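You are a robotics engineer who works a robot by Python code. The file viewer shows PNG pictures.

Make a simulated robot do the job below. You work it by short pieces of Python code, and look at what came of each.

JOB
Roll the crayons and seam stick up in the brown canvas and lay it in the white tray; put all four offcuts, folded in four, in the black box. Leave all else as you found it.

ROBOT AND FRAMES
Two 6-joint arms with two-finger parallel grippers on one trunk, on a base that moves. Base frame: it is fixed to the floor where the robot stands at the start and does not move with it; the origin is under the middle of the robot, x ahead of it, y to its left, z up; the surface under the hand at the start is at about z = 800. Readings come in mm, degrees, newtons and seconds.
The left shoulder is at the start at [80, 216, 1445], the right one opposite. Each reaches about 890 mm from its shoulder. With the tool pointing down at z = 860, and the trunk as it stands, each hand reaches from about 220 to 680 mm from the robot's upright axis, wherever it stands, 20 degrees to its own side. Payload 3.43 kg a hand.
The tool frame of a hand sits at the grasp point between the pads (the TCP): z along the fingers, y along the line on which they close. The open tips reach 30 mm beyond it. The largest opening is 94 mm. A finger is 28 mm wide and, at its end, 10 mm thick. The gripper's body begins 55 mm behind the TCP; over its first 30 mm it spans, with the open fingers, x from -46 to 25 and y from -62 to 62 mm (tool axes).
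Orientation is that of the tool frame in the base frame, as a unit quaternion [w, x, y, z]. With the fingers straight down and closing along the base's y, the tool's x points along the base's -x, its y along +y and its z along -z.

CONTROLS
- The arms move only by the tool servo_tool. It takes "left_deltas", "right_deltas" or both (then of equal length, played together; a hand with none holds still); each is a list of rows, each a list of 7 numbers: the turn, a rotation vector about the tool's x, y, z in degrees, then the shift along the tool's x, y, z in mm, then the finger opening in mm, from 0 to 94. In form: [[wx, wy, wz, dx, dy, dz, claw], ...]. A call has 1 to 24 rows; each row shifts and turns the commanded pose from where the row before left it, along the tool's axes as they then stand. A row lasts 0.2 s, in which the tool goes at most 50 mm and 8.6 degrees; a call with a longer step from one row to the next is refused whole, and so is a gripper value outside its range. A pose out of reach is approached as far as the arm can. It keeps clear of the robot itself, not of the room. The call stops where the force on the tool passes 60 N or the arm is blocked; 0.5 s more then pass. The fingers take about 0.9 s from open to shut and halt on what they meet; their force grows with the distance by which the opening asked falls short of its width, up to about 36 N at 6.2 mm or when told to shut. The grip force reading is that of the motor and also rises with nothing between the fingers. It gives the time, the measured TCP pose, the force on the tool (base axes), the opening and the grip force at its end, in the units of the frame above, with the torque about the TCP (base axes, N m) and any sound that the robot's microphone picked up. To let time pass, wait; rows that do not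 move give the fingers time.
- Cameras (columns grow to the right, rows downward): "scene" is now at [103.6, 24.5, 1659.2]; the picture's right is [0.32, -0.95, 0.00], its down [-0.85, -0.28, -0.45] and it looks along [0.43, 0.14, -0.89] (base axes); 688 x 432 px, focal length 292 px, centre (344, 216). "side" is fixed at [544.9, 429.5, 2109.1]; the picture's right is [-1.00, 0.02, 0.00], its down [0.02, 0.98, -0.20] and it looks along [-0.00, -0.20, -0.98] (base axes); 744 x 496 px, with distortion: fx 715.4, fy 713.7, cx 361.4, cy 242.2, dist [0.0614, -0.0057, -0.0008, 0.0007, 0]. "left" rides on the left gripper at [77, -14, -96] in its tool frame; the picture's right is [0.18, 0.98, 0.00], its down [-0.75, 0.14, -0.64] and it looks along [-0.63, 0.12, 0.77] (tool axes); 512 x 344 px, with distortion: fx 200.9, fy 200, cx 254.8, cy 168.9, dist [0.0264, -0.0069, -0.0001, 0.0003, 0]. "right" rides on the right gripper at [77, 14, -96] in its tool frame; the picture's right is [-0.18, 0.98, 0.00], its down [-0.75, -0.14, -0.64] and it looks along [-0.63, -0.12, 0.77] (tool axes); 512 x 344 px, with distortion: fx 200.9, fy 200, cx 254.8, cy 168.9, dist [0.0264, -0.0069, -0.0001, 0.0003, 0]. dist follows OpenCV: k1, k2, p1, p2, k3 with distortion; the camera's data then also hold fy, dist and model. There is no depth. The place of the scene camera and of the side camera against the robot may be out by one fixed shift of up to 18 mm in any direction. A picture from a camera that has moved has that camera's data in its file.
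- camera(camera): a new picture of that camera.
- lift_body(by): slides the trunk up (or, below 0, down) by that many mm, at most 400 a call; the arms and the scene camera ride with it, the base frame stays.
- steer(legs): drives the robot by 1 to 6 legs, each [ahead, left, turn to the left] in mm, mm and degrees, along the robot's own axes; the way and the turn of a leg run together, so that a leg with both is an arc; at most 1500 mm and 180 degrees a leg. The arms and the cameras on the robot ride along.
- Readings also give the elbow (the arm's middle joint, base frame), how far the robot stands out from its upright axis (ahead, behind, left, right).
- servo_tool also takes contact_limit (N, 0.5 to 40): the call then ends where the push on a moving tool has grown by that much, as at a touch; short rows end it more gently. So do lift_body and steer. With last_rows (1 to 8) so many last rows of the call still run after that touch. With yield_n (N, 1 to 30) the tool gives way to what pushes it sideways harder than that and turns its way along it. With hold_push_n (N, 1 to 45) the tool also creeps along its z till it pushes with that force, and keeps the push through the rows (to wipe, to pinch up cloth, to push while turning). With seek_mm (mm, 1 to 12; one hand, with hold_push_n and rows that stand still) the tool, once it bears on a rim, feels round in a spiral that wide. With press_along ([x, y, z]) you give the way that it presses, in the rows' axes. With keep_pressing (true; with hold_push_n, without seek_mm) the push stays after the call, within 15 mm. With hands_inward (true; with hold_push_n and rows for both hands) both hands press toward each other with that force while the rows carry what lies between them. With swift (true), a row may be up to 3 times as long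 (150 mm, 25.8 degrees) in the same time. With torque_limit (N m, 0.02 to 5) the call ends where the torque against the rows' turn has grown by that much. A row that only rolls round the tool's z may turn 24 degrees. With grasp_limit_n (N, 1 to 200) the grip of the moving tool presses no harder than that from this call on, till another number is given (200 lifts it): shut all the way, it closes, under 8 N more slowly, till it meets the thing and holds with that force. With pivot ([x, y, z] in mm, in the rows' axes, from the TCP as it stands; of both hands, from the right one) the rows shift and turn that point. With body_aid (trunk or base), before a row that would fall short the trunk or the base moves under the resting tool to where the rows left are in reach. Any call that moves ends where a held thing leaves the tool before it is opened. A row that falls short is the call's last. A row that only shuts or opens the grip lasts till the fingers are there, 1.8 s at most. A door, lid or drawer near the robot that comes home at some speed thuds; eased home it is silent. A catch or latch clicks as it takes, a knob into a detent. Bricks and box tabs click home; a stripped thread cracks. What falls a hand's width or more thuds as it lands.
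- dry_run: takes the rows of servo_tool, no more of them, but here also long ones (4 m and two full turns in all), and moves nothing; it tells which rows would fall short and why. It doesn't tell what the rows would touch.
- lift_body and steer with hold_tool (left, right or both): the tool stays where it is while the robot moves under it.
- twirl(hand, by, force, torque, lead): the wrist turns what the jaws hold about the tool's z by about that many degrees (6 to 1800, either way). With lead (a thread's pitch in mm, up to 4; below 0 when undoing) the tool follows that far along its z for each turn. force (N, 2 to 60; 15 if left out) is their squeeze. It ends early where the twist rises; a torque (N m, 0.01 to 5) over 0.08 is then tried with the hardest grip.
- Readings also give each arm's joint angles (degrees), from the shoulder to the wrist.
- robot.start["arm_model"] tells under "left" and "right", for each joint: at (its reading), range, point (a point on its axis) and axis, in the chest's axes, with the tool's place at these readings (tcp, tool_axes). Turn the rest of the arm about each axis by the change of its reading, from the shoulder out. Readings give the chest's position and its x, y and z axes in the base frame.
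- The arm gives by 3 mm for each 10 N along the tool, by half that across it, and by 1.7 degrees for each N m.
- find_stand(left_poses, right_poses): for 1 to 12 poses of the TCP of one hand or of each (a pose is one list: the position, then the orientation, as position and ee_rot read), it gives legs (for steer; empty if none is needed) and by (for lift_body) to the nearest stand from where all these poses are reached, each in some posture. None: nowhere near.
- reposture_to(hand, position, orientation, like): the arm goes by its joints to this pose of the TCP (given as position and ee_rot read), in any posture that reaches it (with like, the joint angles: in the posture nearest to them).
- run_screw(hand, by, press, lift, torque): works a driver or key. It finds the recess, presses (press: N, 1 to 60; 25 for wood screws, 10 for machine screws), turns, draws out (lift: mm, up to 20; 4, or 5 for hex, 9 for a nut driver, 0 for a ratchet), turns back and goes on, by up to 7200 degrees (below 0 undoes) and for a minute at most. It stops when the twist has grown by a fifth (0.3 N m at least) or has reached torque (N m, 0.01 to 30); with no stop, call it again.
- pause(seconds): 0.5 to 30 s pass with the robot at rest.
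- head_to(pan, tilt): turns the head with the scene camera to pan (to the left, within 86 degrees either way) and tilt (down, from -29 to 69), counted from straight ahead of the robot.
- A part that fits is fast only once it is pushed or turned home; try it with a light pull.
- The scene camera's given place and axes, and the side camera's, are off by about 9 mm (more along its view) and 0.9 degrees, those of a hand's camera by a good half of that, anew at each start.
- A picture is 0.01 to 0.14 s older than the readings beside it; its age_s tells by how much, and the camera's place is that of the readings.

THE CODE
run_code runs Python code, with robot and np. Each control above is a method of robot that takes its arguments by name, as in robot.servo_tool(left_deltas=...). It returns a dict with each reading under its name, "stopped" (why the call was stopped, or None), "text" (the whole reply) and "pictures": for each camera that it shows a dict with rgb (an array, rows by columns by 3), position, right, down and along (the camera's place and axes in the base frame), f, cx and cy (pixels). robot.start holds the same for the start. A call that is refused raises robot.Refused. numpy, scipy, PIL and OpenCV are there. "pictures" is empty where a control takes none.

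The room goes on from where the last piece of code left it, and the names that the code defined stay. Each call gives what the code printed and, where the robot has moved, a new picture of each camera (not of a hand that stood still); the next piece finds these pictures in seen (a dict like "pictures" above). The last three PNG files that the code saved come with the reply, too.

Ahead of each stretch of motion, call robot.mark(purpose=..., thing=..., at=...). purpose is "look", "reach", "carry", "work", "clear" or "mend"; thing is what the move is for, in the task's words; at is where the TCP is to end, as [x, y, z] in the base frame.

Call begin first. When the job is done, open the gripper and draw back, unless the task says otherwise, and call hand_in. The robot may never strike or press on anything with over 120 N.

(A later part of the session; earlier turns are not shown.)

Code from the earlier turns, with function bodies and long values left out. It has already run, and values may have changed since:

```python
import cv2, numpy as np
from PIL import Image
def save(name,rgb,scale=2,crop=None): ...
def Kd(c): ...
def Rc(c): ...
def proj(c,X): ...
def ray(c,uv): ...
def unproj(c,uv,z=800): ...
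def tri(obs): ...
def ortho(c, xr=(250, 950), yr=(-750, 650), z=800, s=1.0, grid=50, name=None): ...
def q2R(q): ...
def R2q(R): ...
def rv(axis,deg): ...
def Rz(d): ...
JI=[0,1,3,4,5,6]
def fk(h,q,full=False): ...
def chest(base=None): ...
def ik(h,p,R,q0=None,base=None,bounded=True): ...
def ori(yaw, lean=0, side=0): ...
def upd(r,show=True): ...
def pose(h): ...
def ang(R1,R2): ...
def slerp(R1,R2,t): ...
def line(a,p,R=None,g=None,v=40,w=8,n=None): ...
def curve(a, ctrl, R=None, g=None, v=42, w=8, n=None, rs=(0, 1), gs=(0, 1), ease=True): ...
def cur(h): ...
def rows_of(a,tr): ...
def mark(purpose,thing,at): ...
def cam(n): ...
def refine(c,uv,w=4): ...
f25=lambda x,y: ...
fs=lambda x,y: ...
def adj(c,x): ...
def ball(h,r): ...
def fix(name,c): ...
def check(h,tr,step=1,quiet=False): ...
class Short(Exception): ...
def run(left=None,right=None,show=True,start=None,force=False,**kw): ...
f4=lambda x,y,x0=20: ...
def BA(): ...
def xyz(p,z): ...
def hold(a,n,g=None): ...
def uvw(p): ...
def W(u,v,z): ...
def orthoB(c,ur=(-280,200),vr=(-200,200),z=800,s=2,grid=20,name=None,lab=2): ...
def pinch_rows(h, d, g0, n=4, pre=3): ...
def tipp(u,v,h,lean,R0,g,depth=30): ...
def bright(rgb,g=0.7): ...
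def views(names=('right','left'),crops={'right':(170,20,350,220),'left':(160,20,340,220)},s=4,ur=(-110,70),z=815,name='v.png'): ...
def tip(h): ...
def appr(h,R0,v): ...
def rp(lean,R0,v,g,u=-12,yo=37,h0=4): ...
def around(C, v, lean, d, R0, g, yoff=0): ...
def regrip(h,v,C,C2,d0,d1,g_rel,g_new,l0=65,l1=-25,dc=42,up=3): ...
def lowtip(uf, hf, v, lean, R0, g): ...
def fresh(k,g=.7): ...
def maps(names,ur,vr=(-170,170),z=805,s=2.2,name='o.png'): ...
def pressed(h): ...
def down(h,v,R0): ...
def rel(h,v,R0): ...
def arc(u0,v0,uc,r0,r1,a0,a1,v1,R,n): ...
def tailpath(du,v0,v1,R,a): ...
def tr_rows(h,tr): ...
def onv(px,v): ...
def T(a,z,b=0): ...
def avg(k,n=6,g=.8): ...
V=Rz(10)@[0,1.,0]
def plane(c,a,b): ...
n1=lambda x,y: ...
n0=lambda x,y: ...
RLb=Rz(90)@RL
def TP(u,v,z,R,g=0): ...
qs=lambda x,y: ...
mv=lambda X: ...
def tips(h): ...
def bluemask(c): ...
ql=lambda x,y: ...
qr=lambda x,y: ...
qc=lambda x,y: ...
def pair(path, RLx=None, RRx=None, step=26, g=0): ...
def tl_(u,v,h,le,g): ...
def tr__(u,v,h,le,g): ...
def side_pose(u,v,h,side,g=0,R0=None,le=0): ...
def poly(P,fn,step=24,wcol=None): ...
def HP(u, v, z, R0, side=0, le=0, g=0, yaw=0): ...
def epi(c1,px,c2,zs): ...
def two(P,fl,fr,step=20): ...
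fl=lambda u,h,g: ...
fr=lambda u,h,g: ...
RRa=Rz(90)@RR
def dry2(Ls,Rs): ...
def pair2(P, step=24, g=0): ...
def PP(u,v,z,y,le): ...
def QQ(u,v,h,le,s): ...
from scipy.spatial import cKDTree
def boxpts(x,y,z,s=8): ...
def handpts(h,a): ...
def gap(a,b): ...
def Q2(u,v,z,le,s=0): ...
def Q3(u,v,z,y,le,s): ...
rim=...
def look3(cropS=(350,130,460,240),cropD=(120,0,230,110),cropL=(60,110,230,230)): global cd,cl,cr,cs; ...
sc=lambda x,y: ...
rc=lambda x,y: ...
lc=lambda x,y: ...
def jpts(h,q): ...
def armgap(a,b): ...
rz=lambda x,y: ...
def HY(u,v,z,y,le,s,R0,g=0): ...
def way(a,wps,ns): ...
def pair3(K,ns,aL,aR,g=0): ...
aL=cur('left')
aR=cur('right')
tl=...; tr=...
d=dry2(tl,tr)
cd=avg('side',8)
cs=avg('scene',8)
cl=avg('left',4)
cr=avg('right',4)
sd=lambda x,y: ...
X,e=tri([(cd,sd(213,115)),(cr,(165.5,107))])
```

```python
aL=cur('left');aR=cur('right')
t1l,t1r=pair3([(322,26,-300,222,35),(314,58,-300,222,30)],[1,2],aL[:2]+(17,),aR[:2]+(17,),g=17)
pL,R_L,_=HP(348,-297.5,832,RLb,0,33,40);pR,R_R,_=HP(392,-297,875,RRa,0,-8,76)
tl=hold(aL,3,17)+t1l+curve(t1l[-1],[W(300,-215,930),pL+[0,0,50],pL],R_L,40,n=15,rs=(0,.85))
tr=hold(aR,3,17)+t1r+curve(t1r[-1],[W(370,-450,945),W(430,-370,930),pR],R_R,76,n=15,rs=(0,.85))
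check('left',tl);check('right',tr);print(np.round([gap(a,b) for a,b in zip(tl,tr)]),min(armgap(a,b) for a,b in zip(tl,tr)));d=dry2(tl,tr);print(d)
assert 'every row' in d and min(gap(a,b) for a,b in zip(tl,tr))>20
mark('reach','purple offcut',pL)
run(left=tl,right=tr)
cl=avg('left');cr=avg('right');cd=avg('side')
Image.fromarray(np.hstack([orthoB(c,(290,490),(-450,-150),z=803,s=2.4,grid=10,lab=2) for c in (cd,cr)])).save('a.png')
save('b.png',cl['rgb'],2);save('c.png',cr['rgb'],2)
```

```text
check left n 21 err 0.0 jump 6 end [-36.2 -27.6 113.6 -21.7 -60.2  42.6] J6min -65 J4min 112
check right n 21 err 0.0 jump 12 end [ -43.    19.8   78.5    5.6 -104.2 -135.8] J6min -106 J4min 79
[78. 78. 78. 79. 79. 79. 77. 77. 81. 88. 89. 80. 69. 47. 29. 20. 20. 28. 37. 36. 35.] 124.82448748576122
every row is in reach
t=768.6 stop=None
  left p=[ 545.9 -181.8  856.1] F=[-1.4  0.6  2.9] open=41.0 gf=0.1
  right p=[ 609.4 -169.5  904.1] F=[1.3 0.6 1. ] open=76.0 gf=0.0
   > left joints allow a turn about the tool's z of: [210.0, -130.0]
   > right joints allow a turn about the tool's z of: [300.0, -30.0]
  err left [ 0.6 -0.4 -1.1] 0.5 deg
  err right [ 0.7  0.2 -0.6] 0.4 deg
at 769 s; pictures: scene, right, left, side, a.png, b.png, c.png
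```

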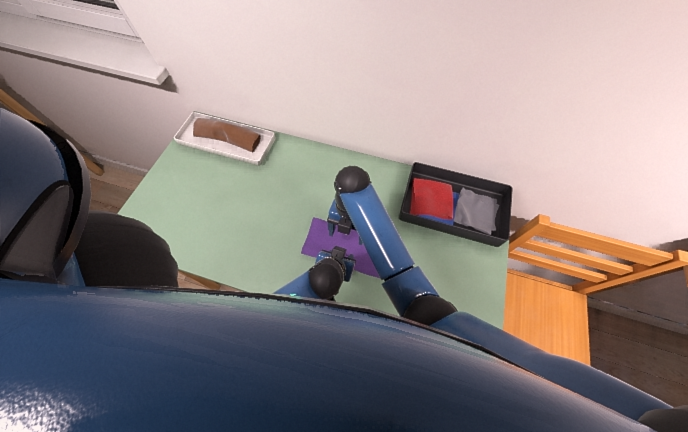

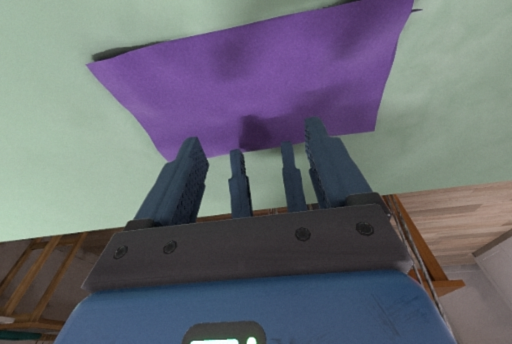

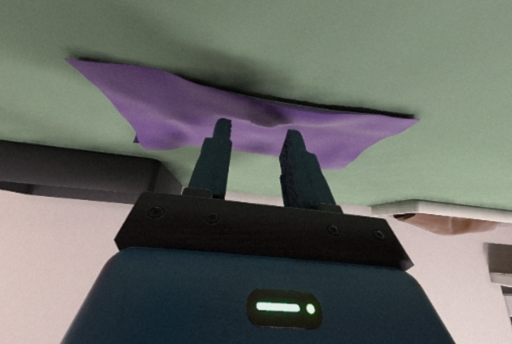

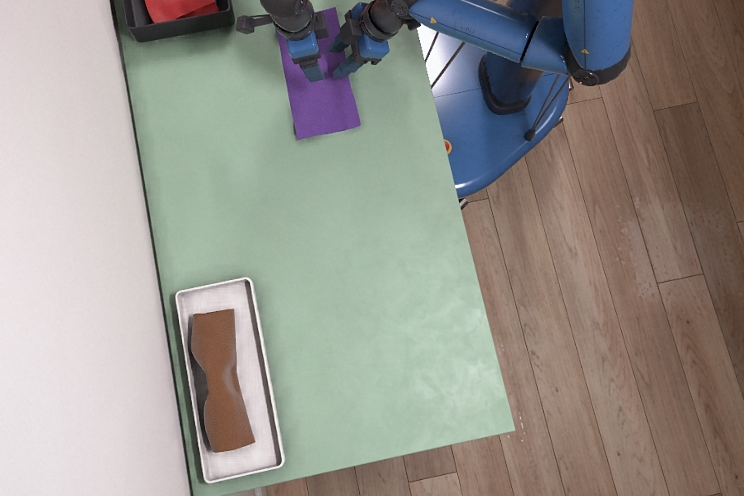

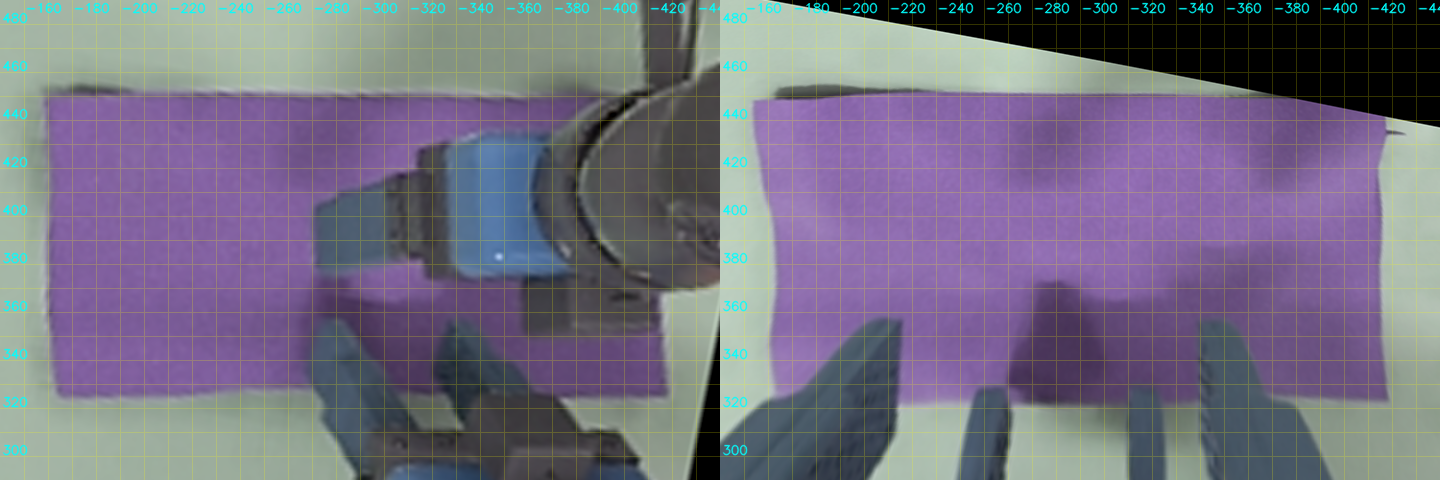

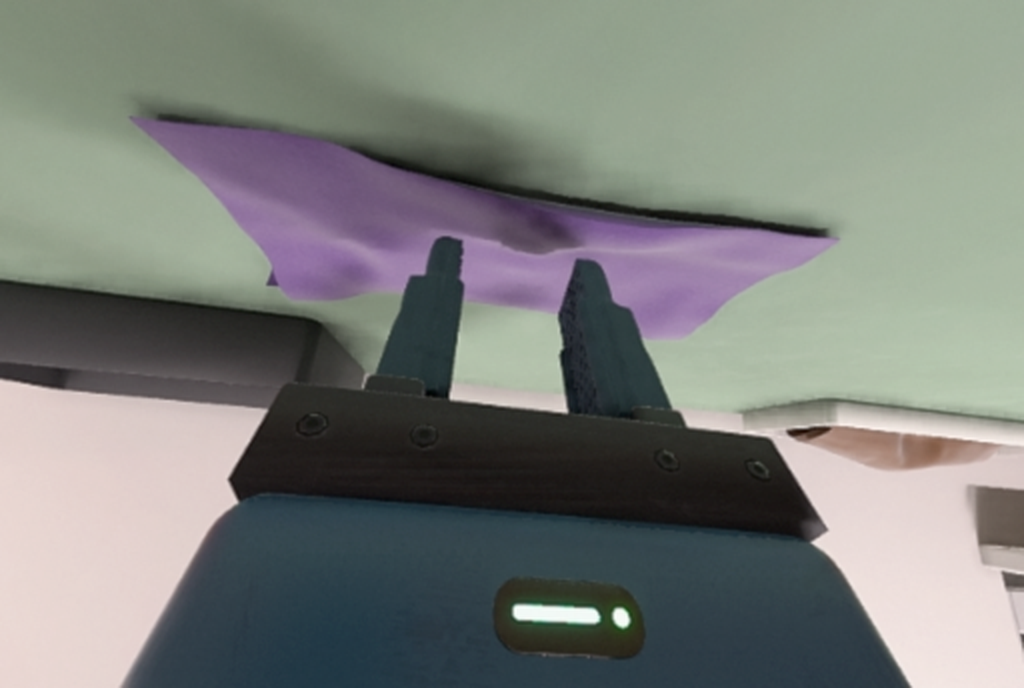

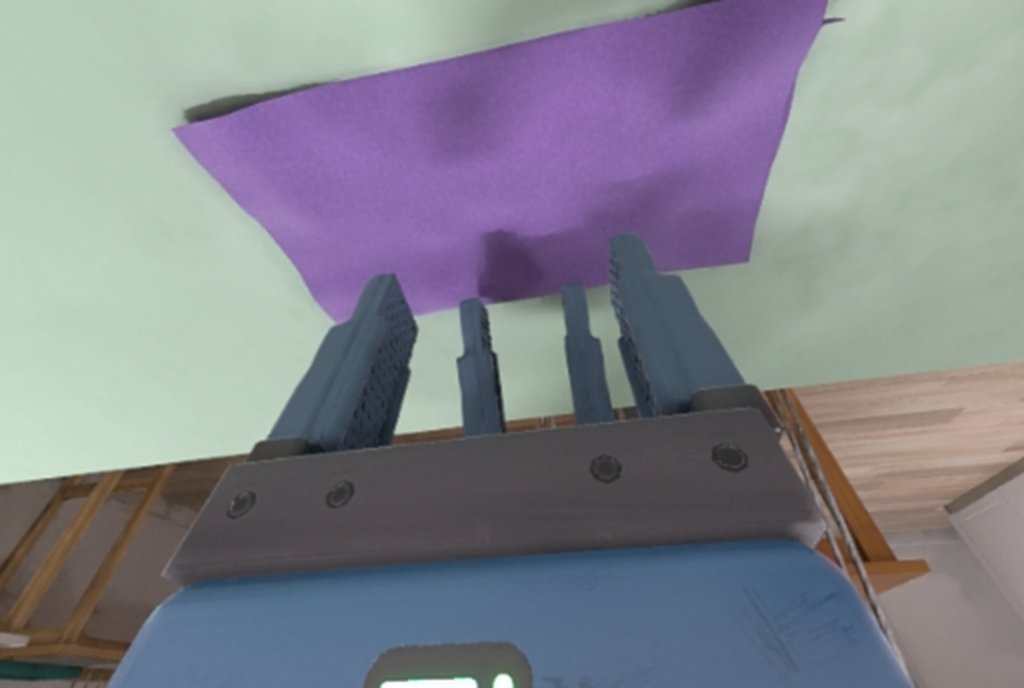

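```python
aL=cur('left')
pL,R_L,_=HP(346,-299,810.8,RLb,0,33,40)
mark('reach','purple offcut',pL)
run(left=line(aL,pL,R_L,40,n=3),show=False)
mark('work','purple offcut',pL)
run(left=pinch_rows('left',[0,0,0],40,n=4),hold_push_n=6,press_along=[float(x) for x in R_L.T@np.array([0,0,-1.])])
cl0=avg('left',3);cr0=avg('right',3)
aL=pressed('left');pL,R_L,_=HP(347,-299,829,RLb,0,33,0)
run(left=line(aL,pL,R_L,0,n=4),start={'left':aL})
cl=avg('left');cr=avg('right');cd=avg('side')
Image.fromarray(np.hstack([orthoB(c,(290,490),(-450,-150),z=803,s=2.4,grid=10,lab=2) for c in (cd,cr)])).save('a.png')
save('b.png',np.vstack([cl0['rgb'][30:190,40:440],cl['rgb'][30:190,40:440]]),3);save('c.png',np.vstack([cr0['rgb'][0:180,60:440],cr['rgb'][0:180,60:440]]),3);print(tip('left'))
```

```text
t=778.2 stop=None
  left p=[ 543.9 -183.6  834.2] F=[-1.6  0.8  5.5] open=2.7 gf=14.6
  right p=[ 609.3 -169.7  904.1] F=[1.3 0.7 1.1] open=76.0 gf=0.0
   > left joints allow a turn about the tool's z of: [210.0, -120.0]
  err left [ 0.8 -0.4 -1.8] 0.6 deg
t=779.5 stop=None
  left p=[ 544.2 -183.1  854. ] F=[-0.8  0.9  0.7] open=2.7 gf=14.2
  right p=[ 609.5 -169.5  904. ] F=[1.2 0.6 1. ] open=76.0 gf=0.0
   > left joints allow a turn about the tool's z of: [210.0, -130.0]
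  err left [-0.4 -0.1 -0.2] 0.2 deg
[ 346.6 -299.    28.8]
at 779 s; pictures: scene, left, side, a.png, b.png, c.png
```

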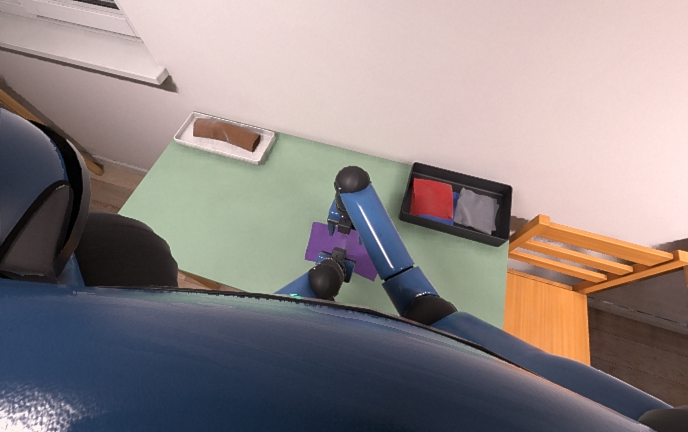

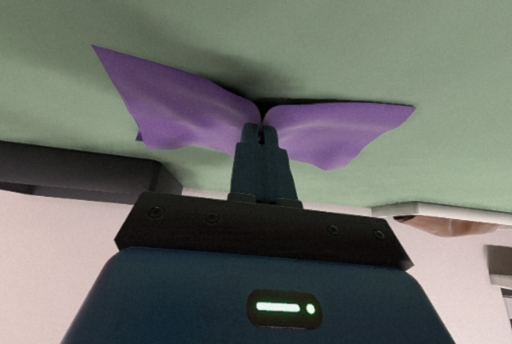

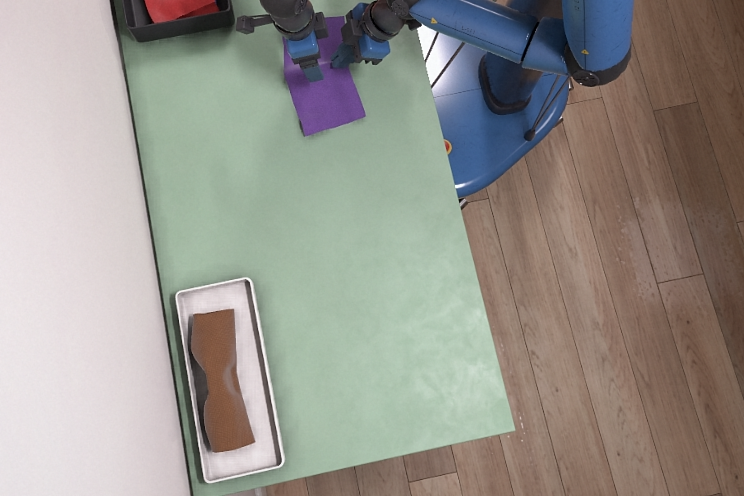

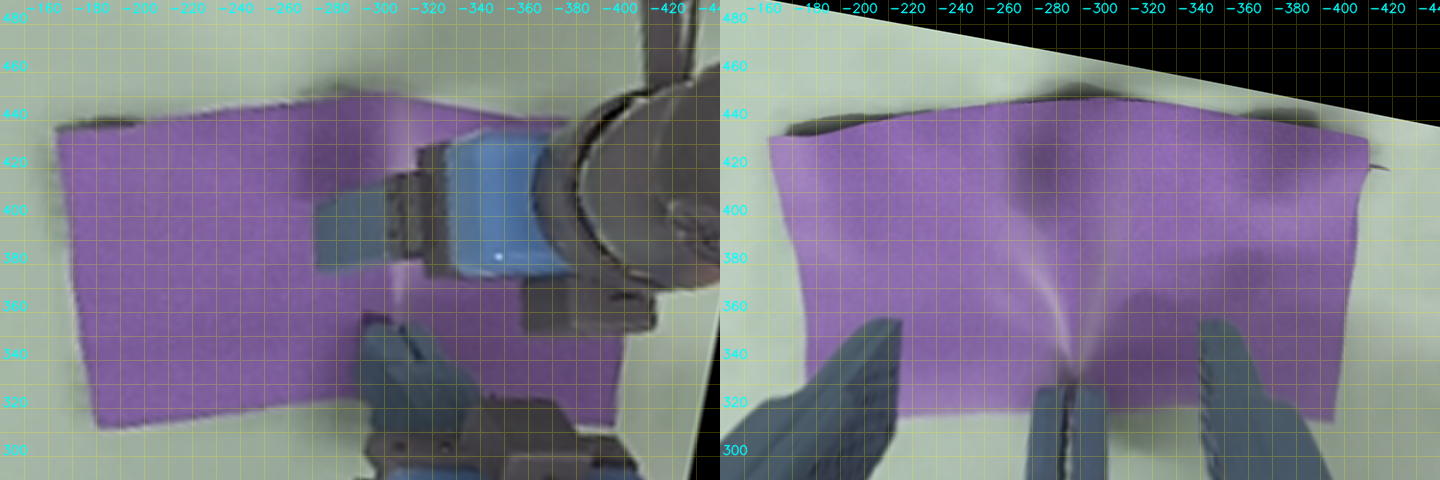

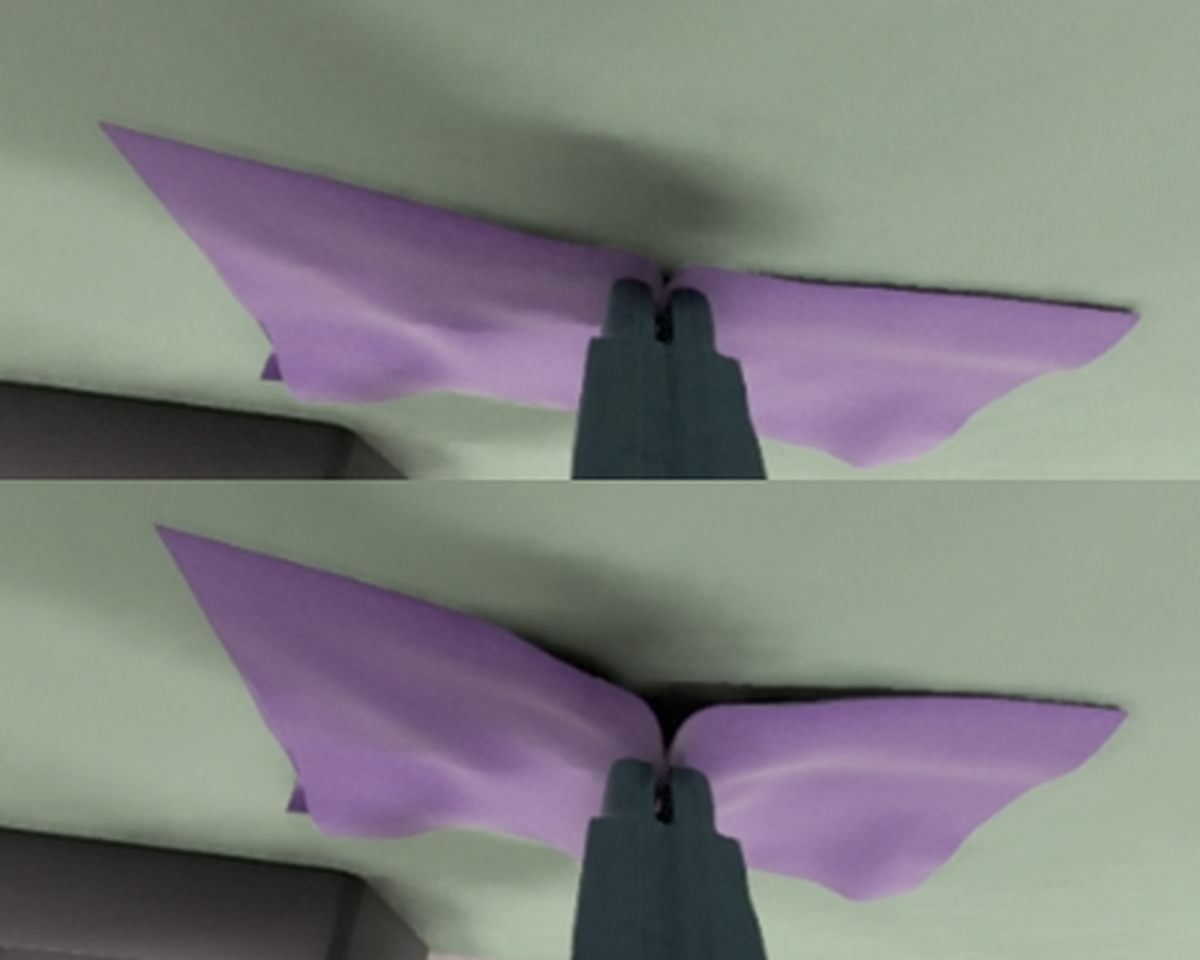

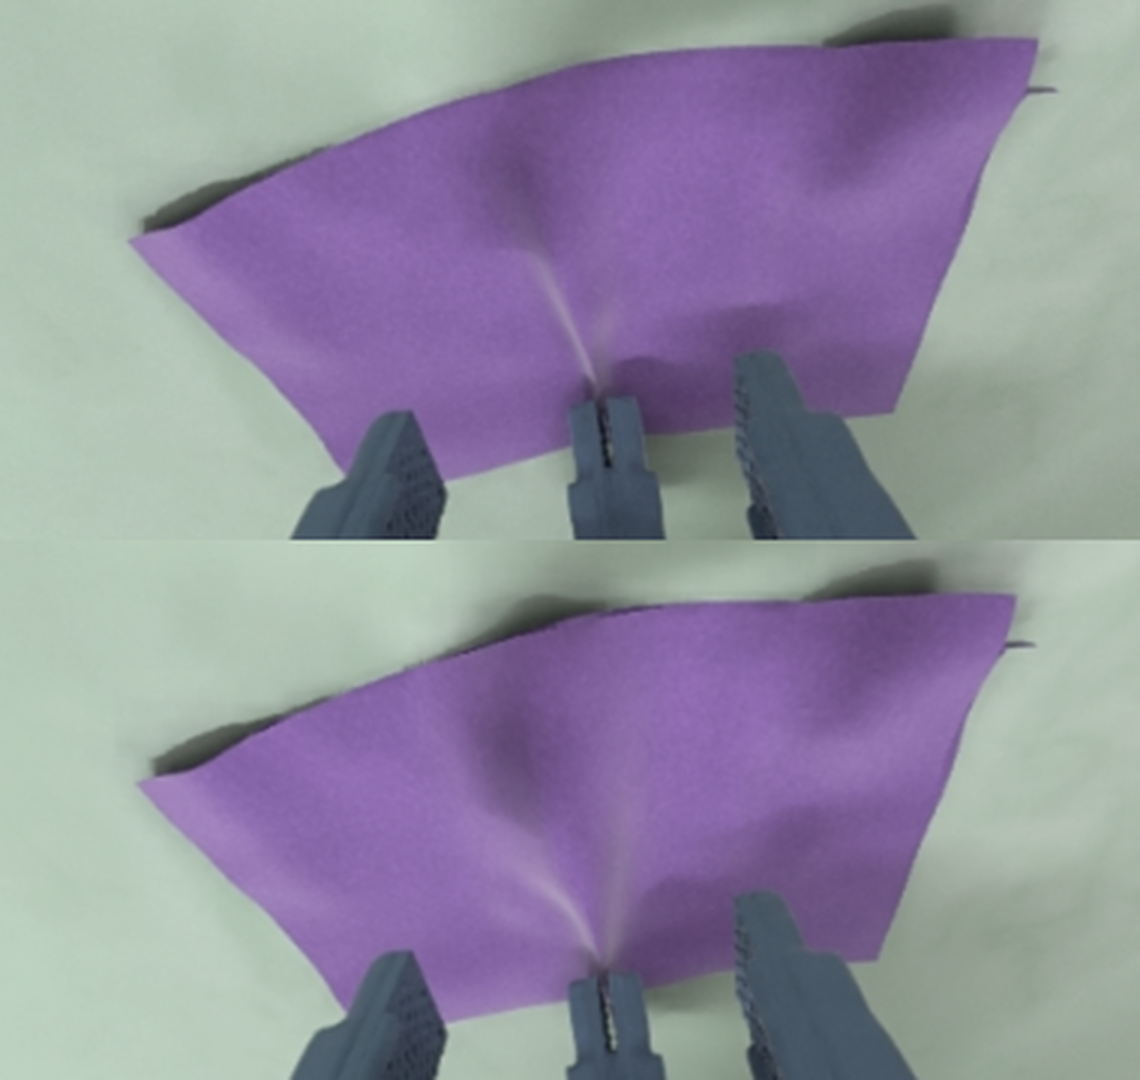

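```python
aR=cur('right')
pR,R_R,_=HP(386,-297.5,805.5,RRa,0,-8,74)
tr=curve(aR,[pR+[0,0,40],pR],R_R,74,n=5)
print([round(gap(cur('left'),b)) for b in tr],round(gap(cur('left'),(pR,R_R,3))));check('right',tr)
mark('reach','purple offcut',pR)
run(right=tr,show=False)
mark('work','purple offcut',pR)
run(right=pinch_rows('right',[0,0,0],74,n=7),hold_push_n=5,press_along=[float(x) for x in R_R.T@np.array([0,0,-1.])])
cl=avg('left');cr=avg('right');cd=avg('side')
Image.fromarray(np.hstack([orthoB(c,(290,490),(-450,-150),z=803,s=2.4,grid=10,lab=2) for c in (cd,cr)])).save('a.png')
save('b.png',cl['rgb'],3,(40,30,440,200));save('c.png',cr['rgb'],4,(100,0,420,200));print(tip('right'))
```

```text
[31, 21, 15, 16, 18] 18
check right n 5 err 0.0 jump 3 end [ -43.4   19.9   66.     5.5  -91.7 -136.5] J6min -102 J4min 66
t=790.7 stop=None
  left p=[ 544.1 -183.2  854. ] F=[0.1 1.3 0.5] open=2.7 gf=14.3
  right p=[ 603.  -170.7  833.1] F=[ 0.3 -2.1  7. ] open=6.3 gf=33.8
   > right joints allow a turn about the tool's z of: [300.0, -30.0]
  err right [ 0.5  0.4 -2. ] 0.4 deg
[ 386.3 -297.1    3.4]
at 791 s; pictures: scene, right, side, a.png, b.png, c.png
```

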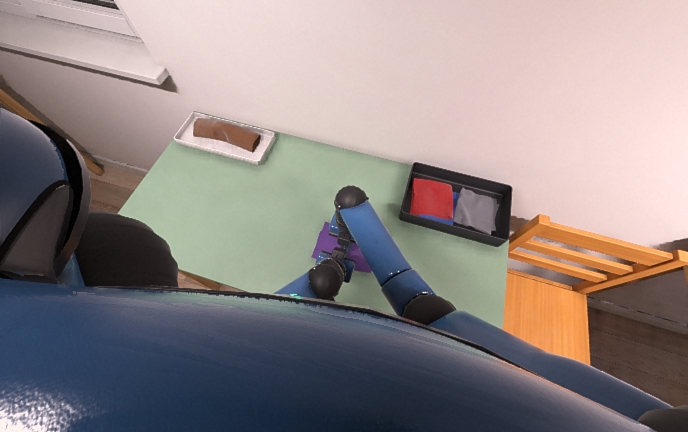

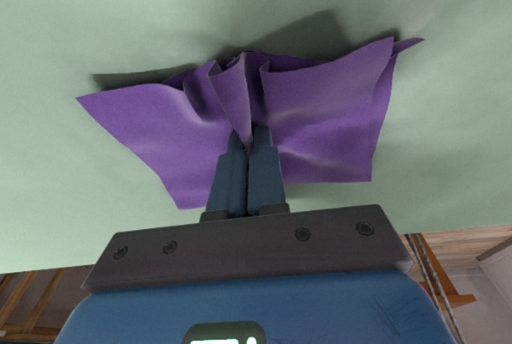

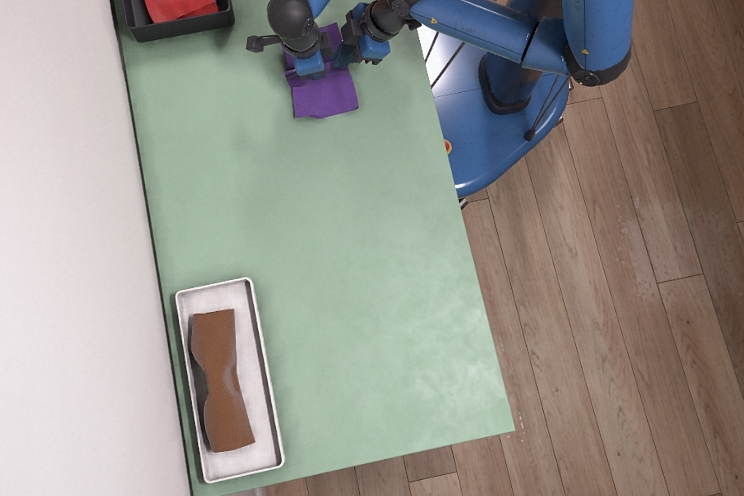

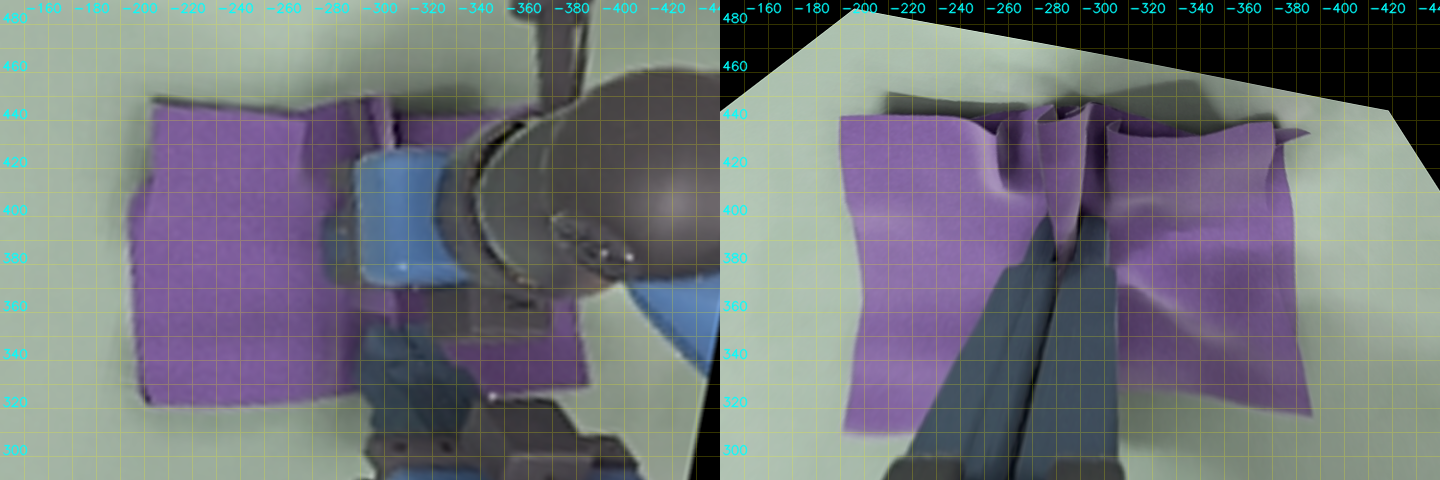

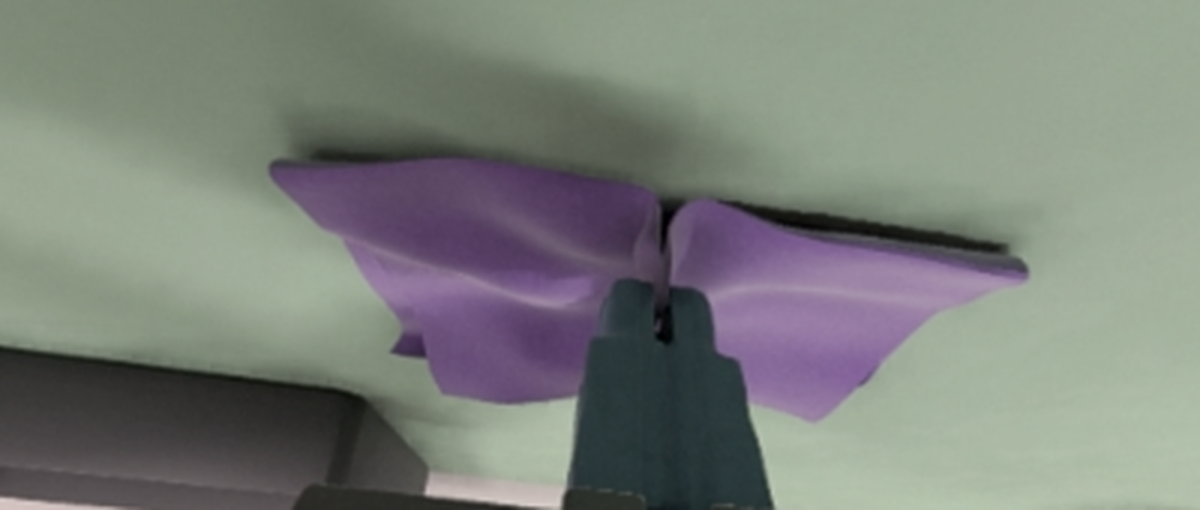

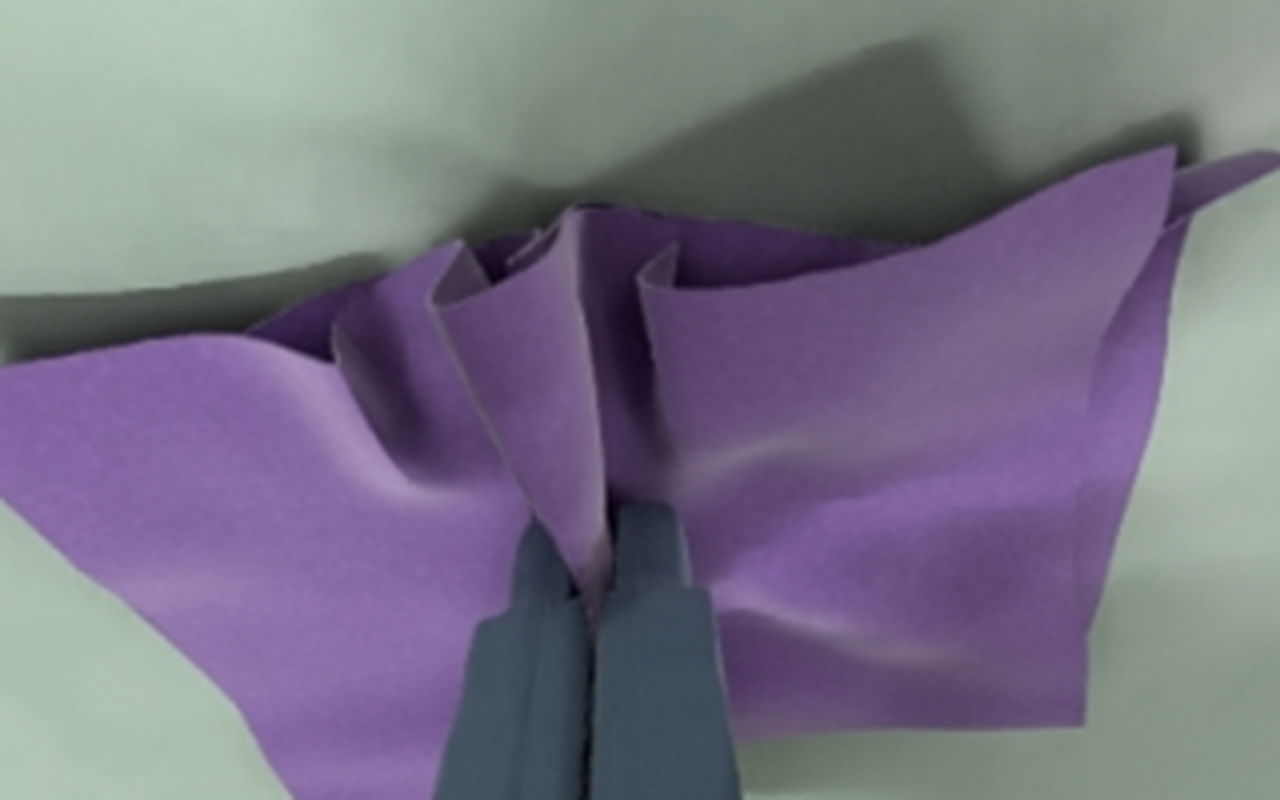

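```python
aL=cur('left');aR=pressed('right')
tl=line(aL,aL[0]+[0,0,40],None,0,n=5);tr=line(aR,cur('right')[0]+[0,0,42],None,0,n=5)
mark('work','purple offcut',tr[-1][0])
run(left=tl,right=tr,start={'right':aR})
cl=avg('left');cr=avg('right');cd=avg('side')
save('a.png',cd['rgb'],7,(250,0,390,140))
save('b.png',cl['rgb'],3,(40,20,440,190));save('c.png',cr['rgb'],4,(100,0,420,200));print(tip('right'),tip('left'))
```

```text
t=792.2 stop=None
  left p=[ 543.5 -183.   894.2] F=[-2.5  0.7  1.3] open=2.7 gf=14.8
  right p=[ 602.6 -171.3  875.5] F=[ 0.   0.5 -1.2] open=6.3 gf=33.3
   > left joints allow a turn about the tool's z of: [190.0, -110.0]
   > right joints allow a turn about the tool's z of: [300.0, -30.0]
  err left [-0.6  0.2  0.2] 0.1 deg
  err right [-0.4 -0.6  0.4] 0.2 deg
[ 385.7 -297.6   45.8] [ 346.  -298.7   69. ]
at 792 s; pictures: scene, right, left, side, a.png, b.png, c.png
```

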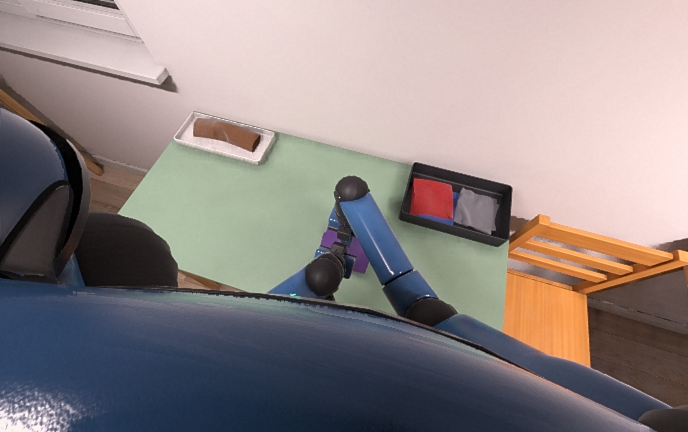

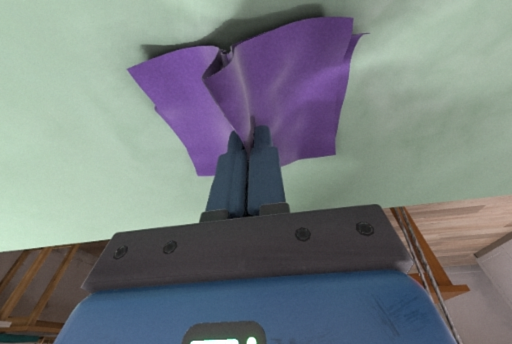

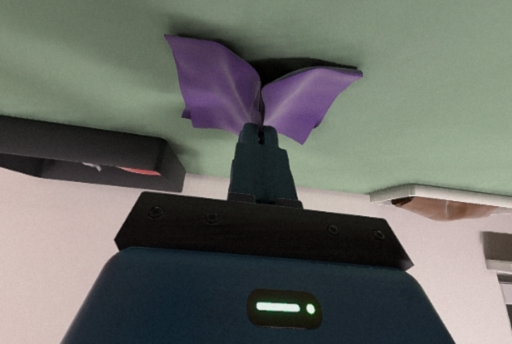

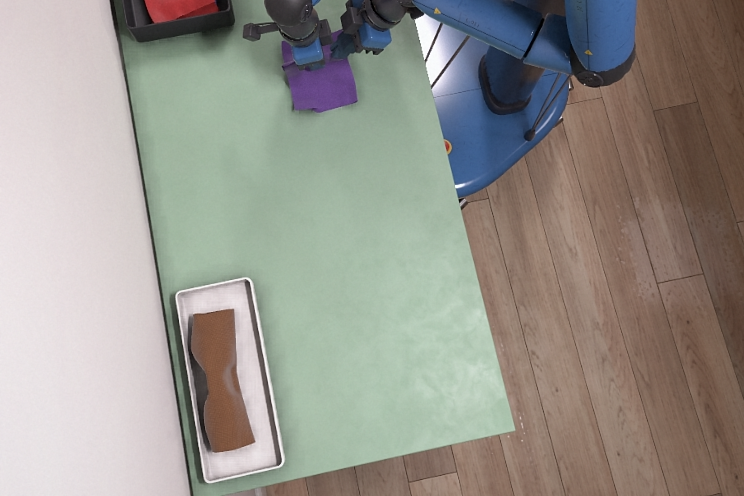

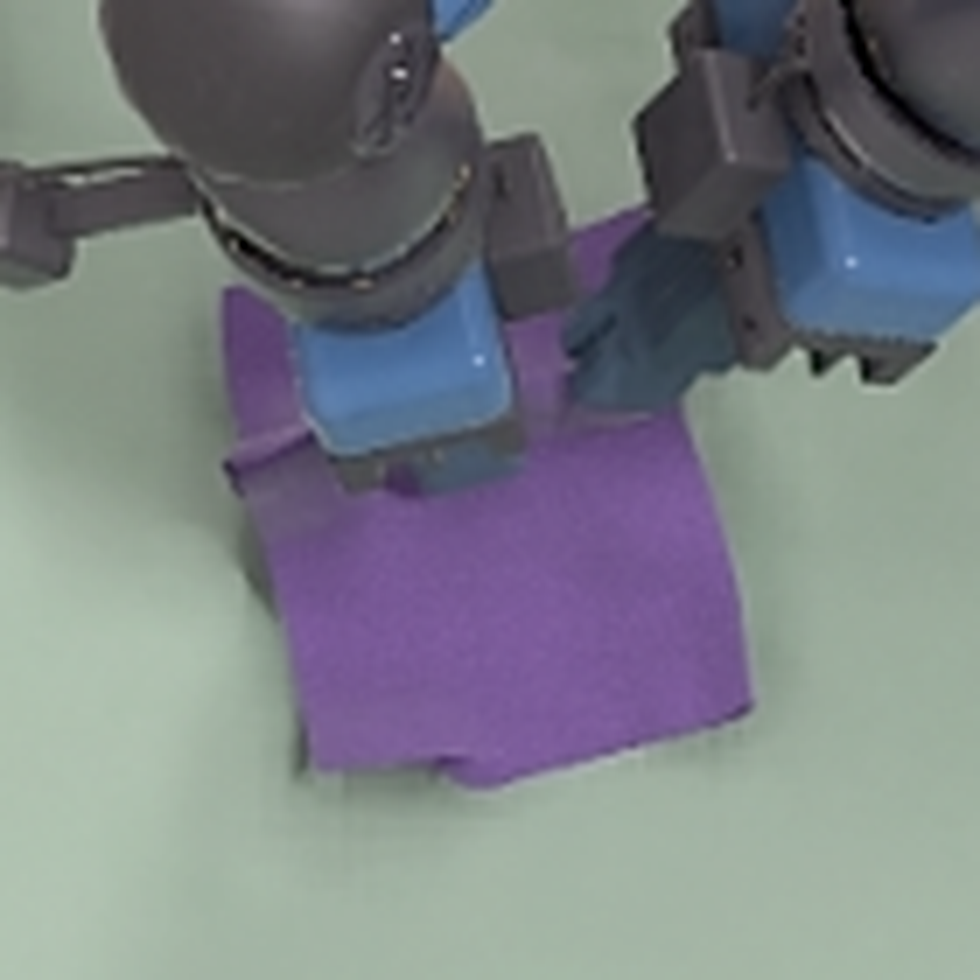

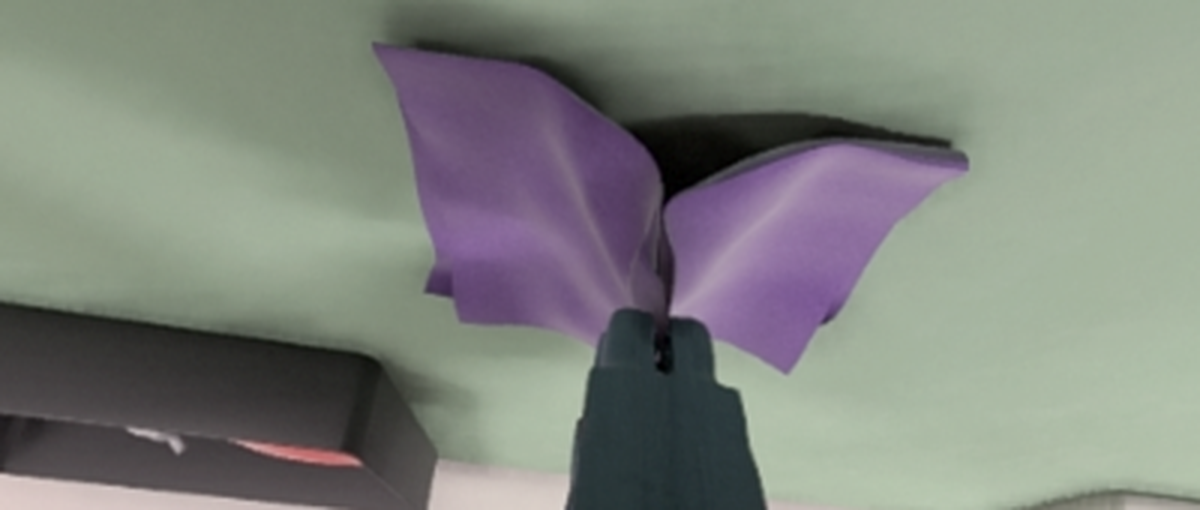

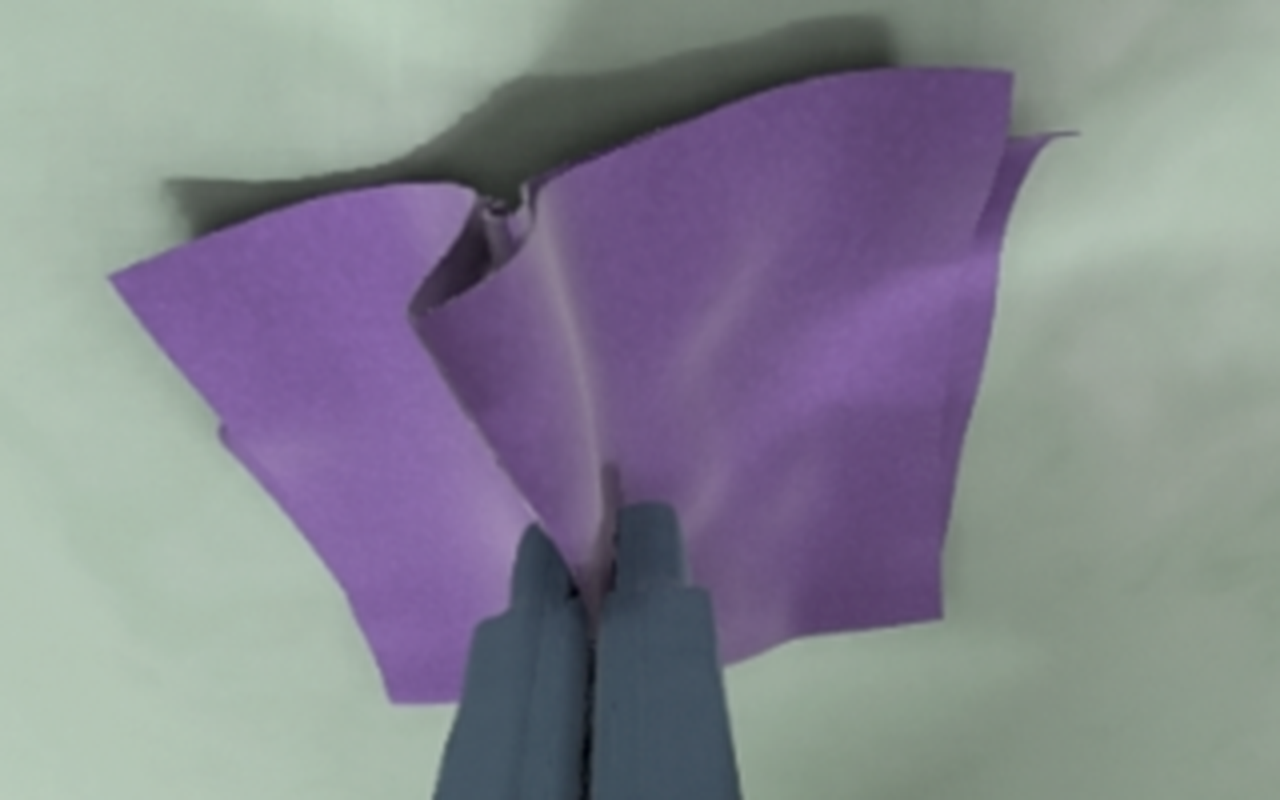

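```python
aL=cur('left');aR=cur('right')
pL,R_L,_=HP(312,-205,925,RLb,0,30,22)
tl=hold(aL,3,22)+curve(aL[:2]+(22,),[aL[0]-42*aL[1][:,2],aL[0]-52*aL[1][:,2]+30*V,pL],R_L,22,n=6)
P=[(386,-297.5,846,90,-8),(390,-299,895,90,-4),(404,-312,940,84,2),(470,-420,978,50,14),(570,-590,985,12,28),(655,-652,972,0,37),(682,-660,935,0,40)]
tr=poly(P,PP,step=28,wcol=[3,4])
print([round(gap(a,aR)) for a in tl],min(gap(tl[-1],b) for b in tr));check('left',tl);check('right',tr)
d=robot.dry_run(right_deltas=rows_of(aR,tr[1::2]+[tr[-1]]))['text'];d2=robot.dry_run(left_deltas=rows_of(aL,tl))['text'];print(d,d2)
assert 'every row' in d and 'every row' in d2
mark('clear','purple offcut',tl[-1][0])
run(left=tl,show=False)
mark('carry','purple offcut',tr[-1][0])
run(right=tr)
cl=avg('left');cr=avg('right');cs=avg('scene')
save('a.png',cs['rgb'],7,(420,130,560,260))
save('b.png',cl['rgb'],7,(0,100,140,240));save('c.png',cr['rgb'],4,(150,0,420,230));print(tip('right'),tip('left'))
```

```text
[18, 18, 18, 27, 28, 28, 27, 28, 29] 39.310750064570435
check left n 9 err 0.0 jump 10 end [ -6.4 -39.1 137.   -3.3 -68.1   6.7] J6min -71 J4min 121
check right n 23 err 0.0 jump 7 end [  4.8  16.3  85.    3.4 -61.5 -95.2] J6min -111 J4min 81
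every row is in reach every row is in reach
t=800.1 stop=None
  left p=[495.9 -95.8 950.7] F=[ 0.4 -1.   2.5] open=21.7 gf=0.0
  right p=[ 933.2 -482.5  956.6] F=[ 0.  -0.8 -1.4] open=6.3 gf=33.4
   > right joints allow a turn about the tool's z of: [260.0, -70.0]
  err right [-1.1 -1.6 -1.4] 0.1 deg
[ 680.7 -661.4  133.6] [ 312.9 -204.8  124.8]
at 801 s; pictures: scene, right, left, side, a.png, b.png, c.png
```

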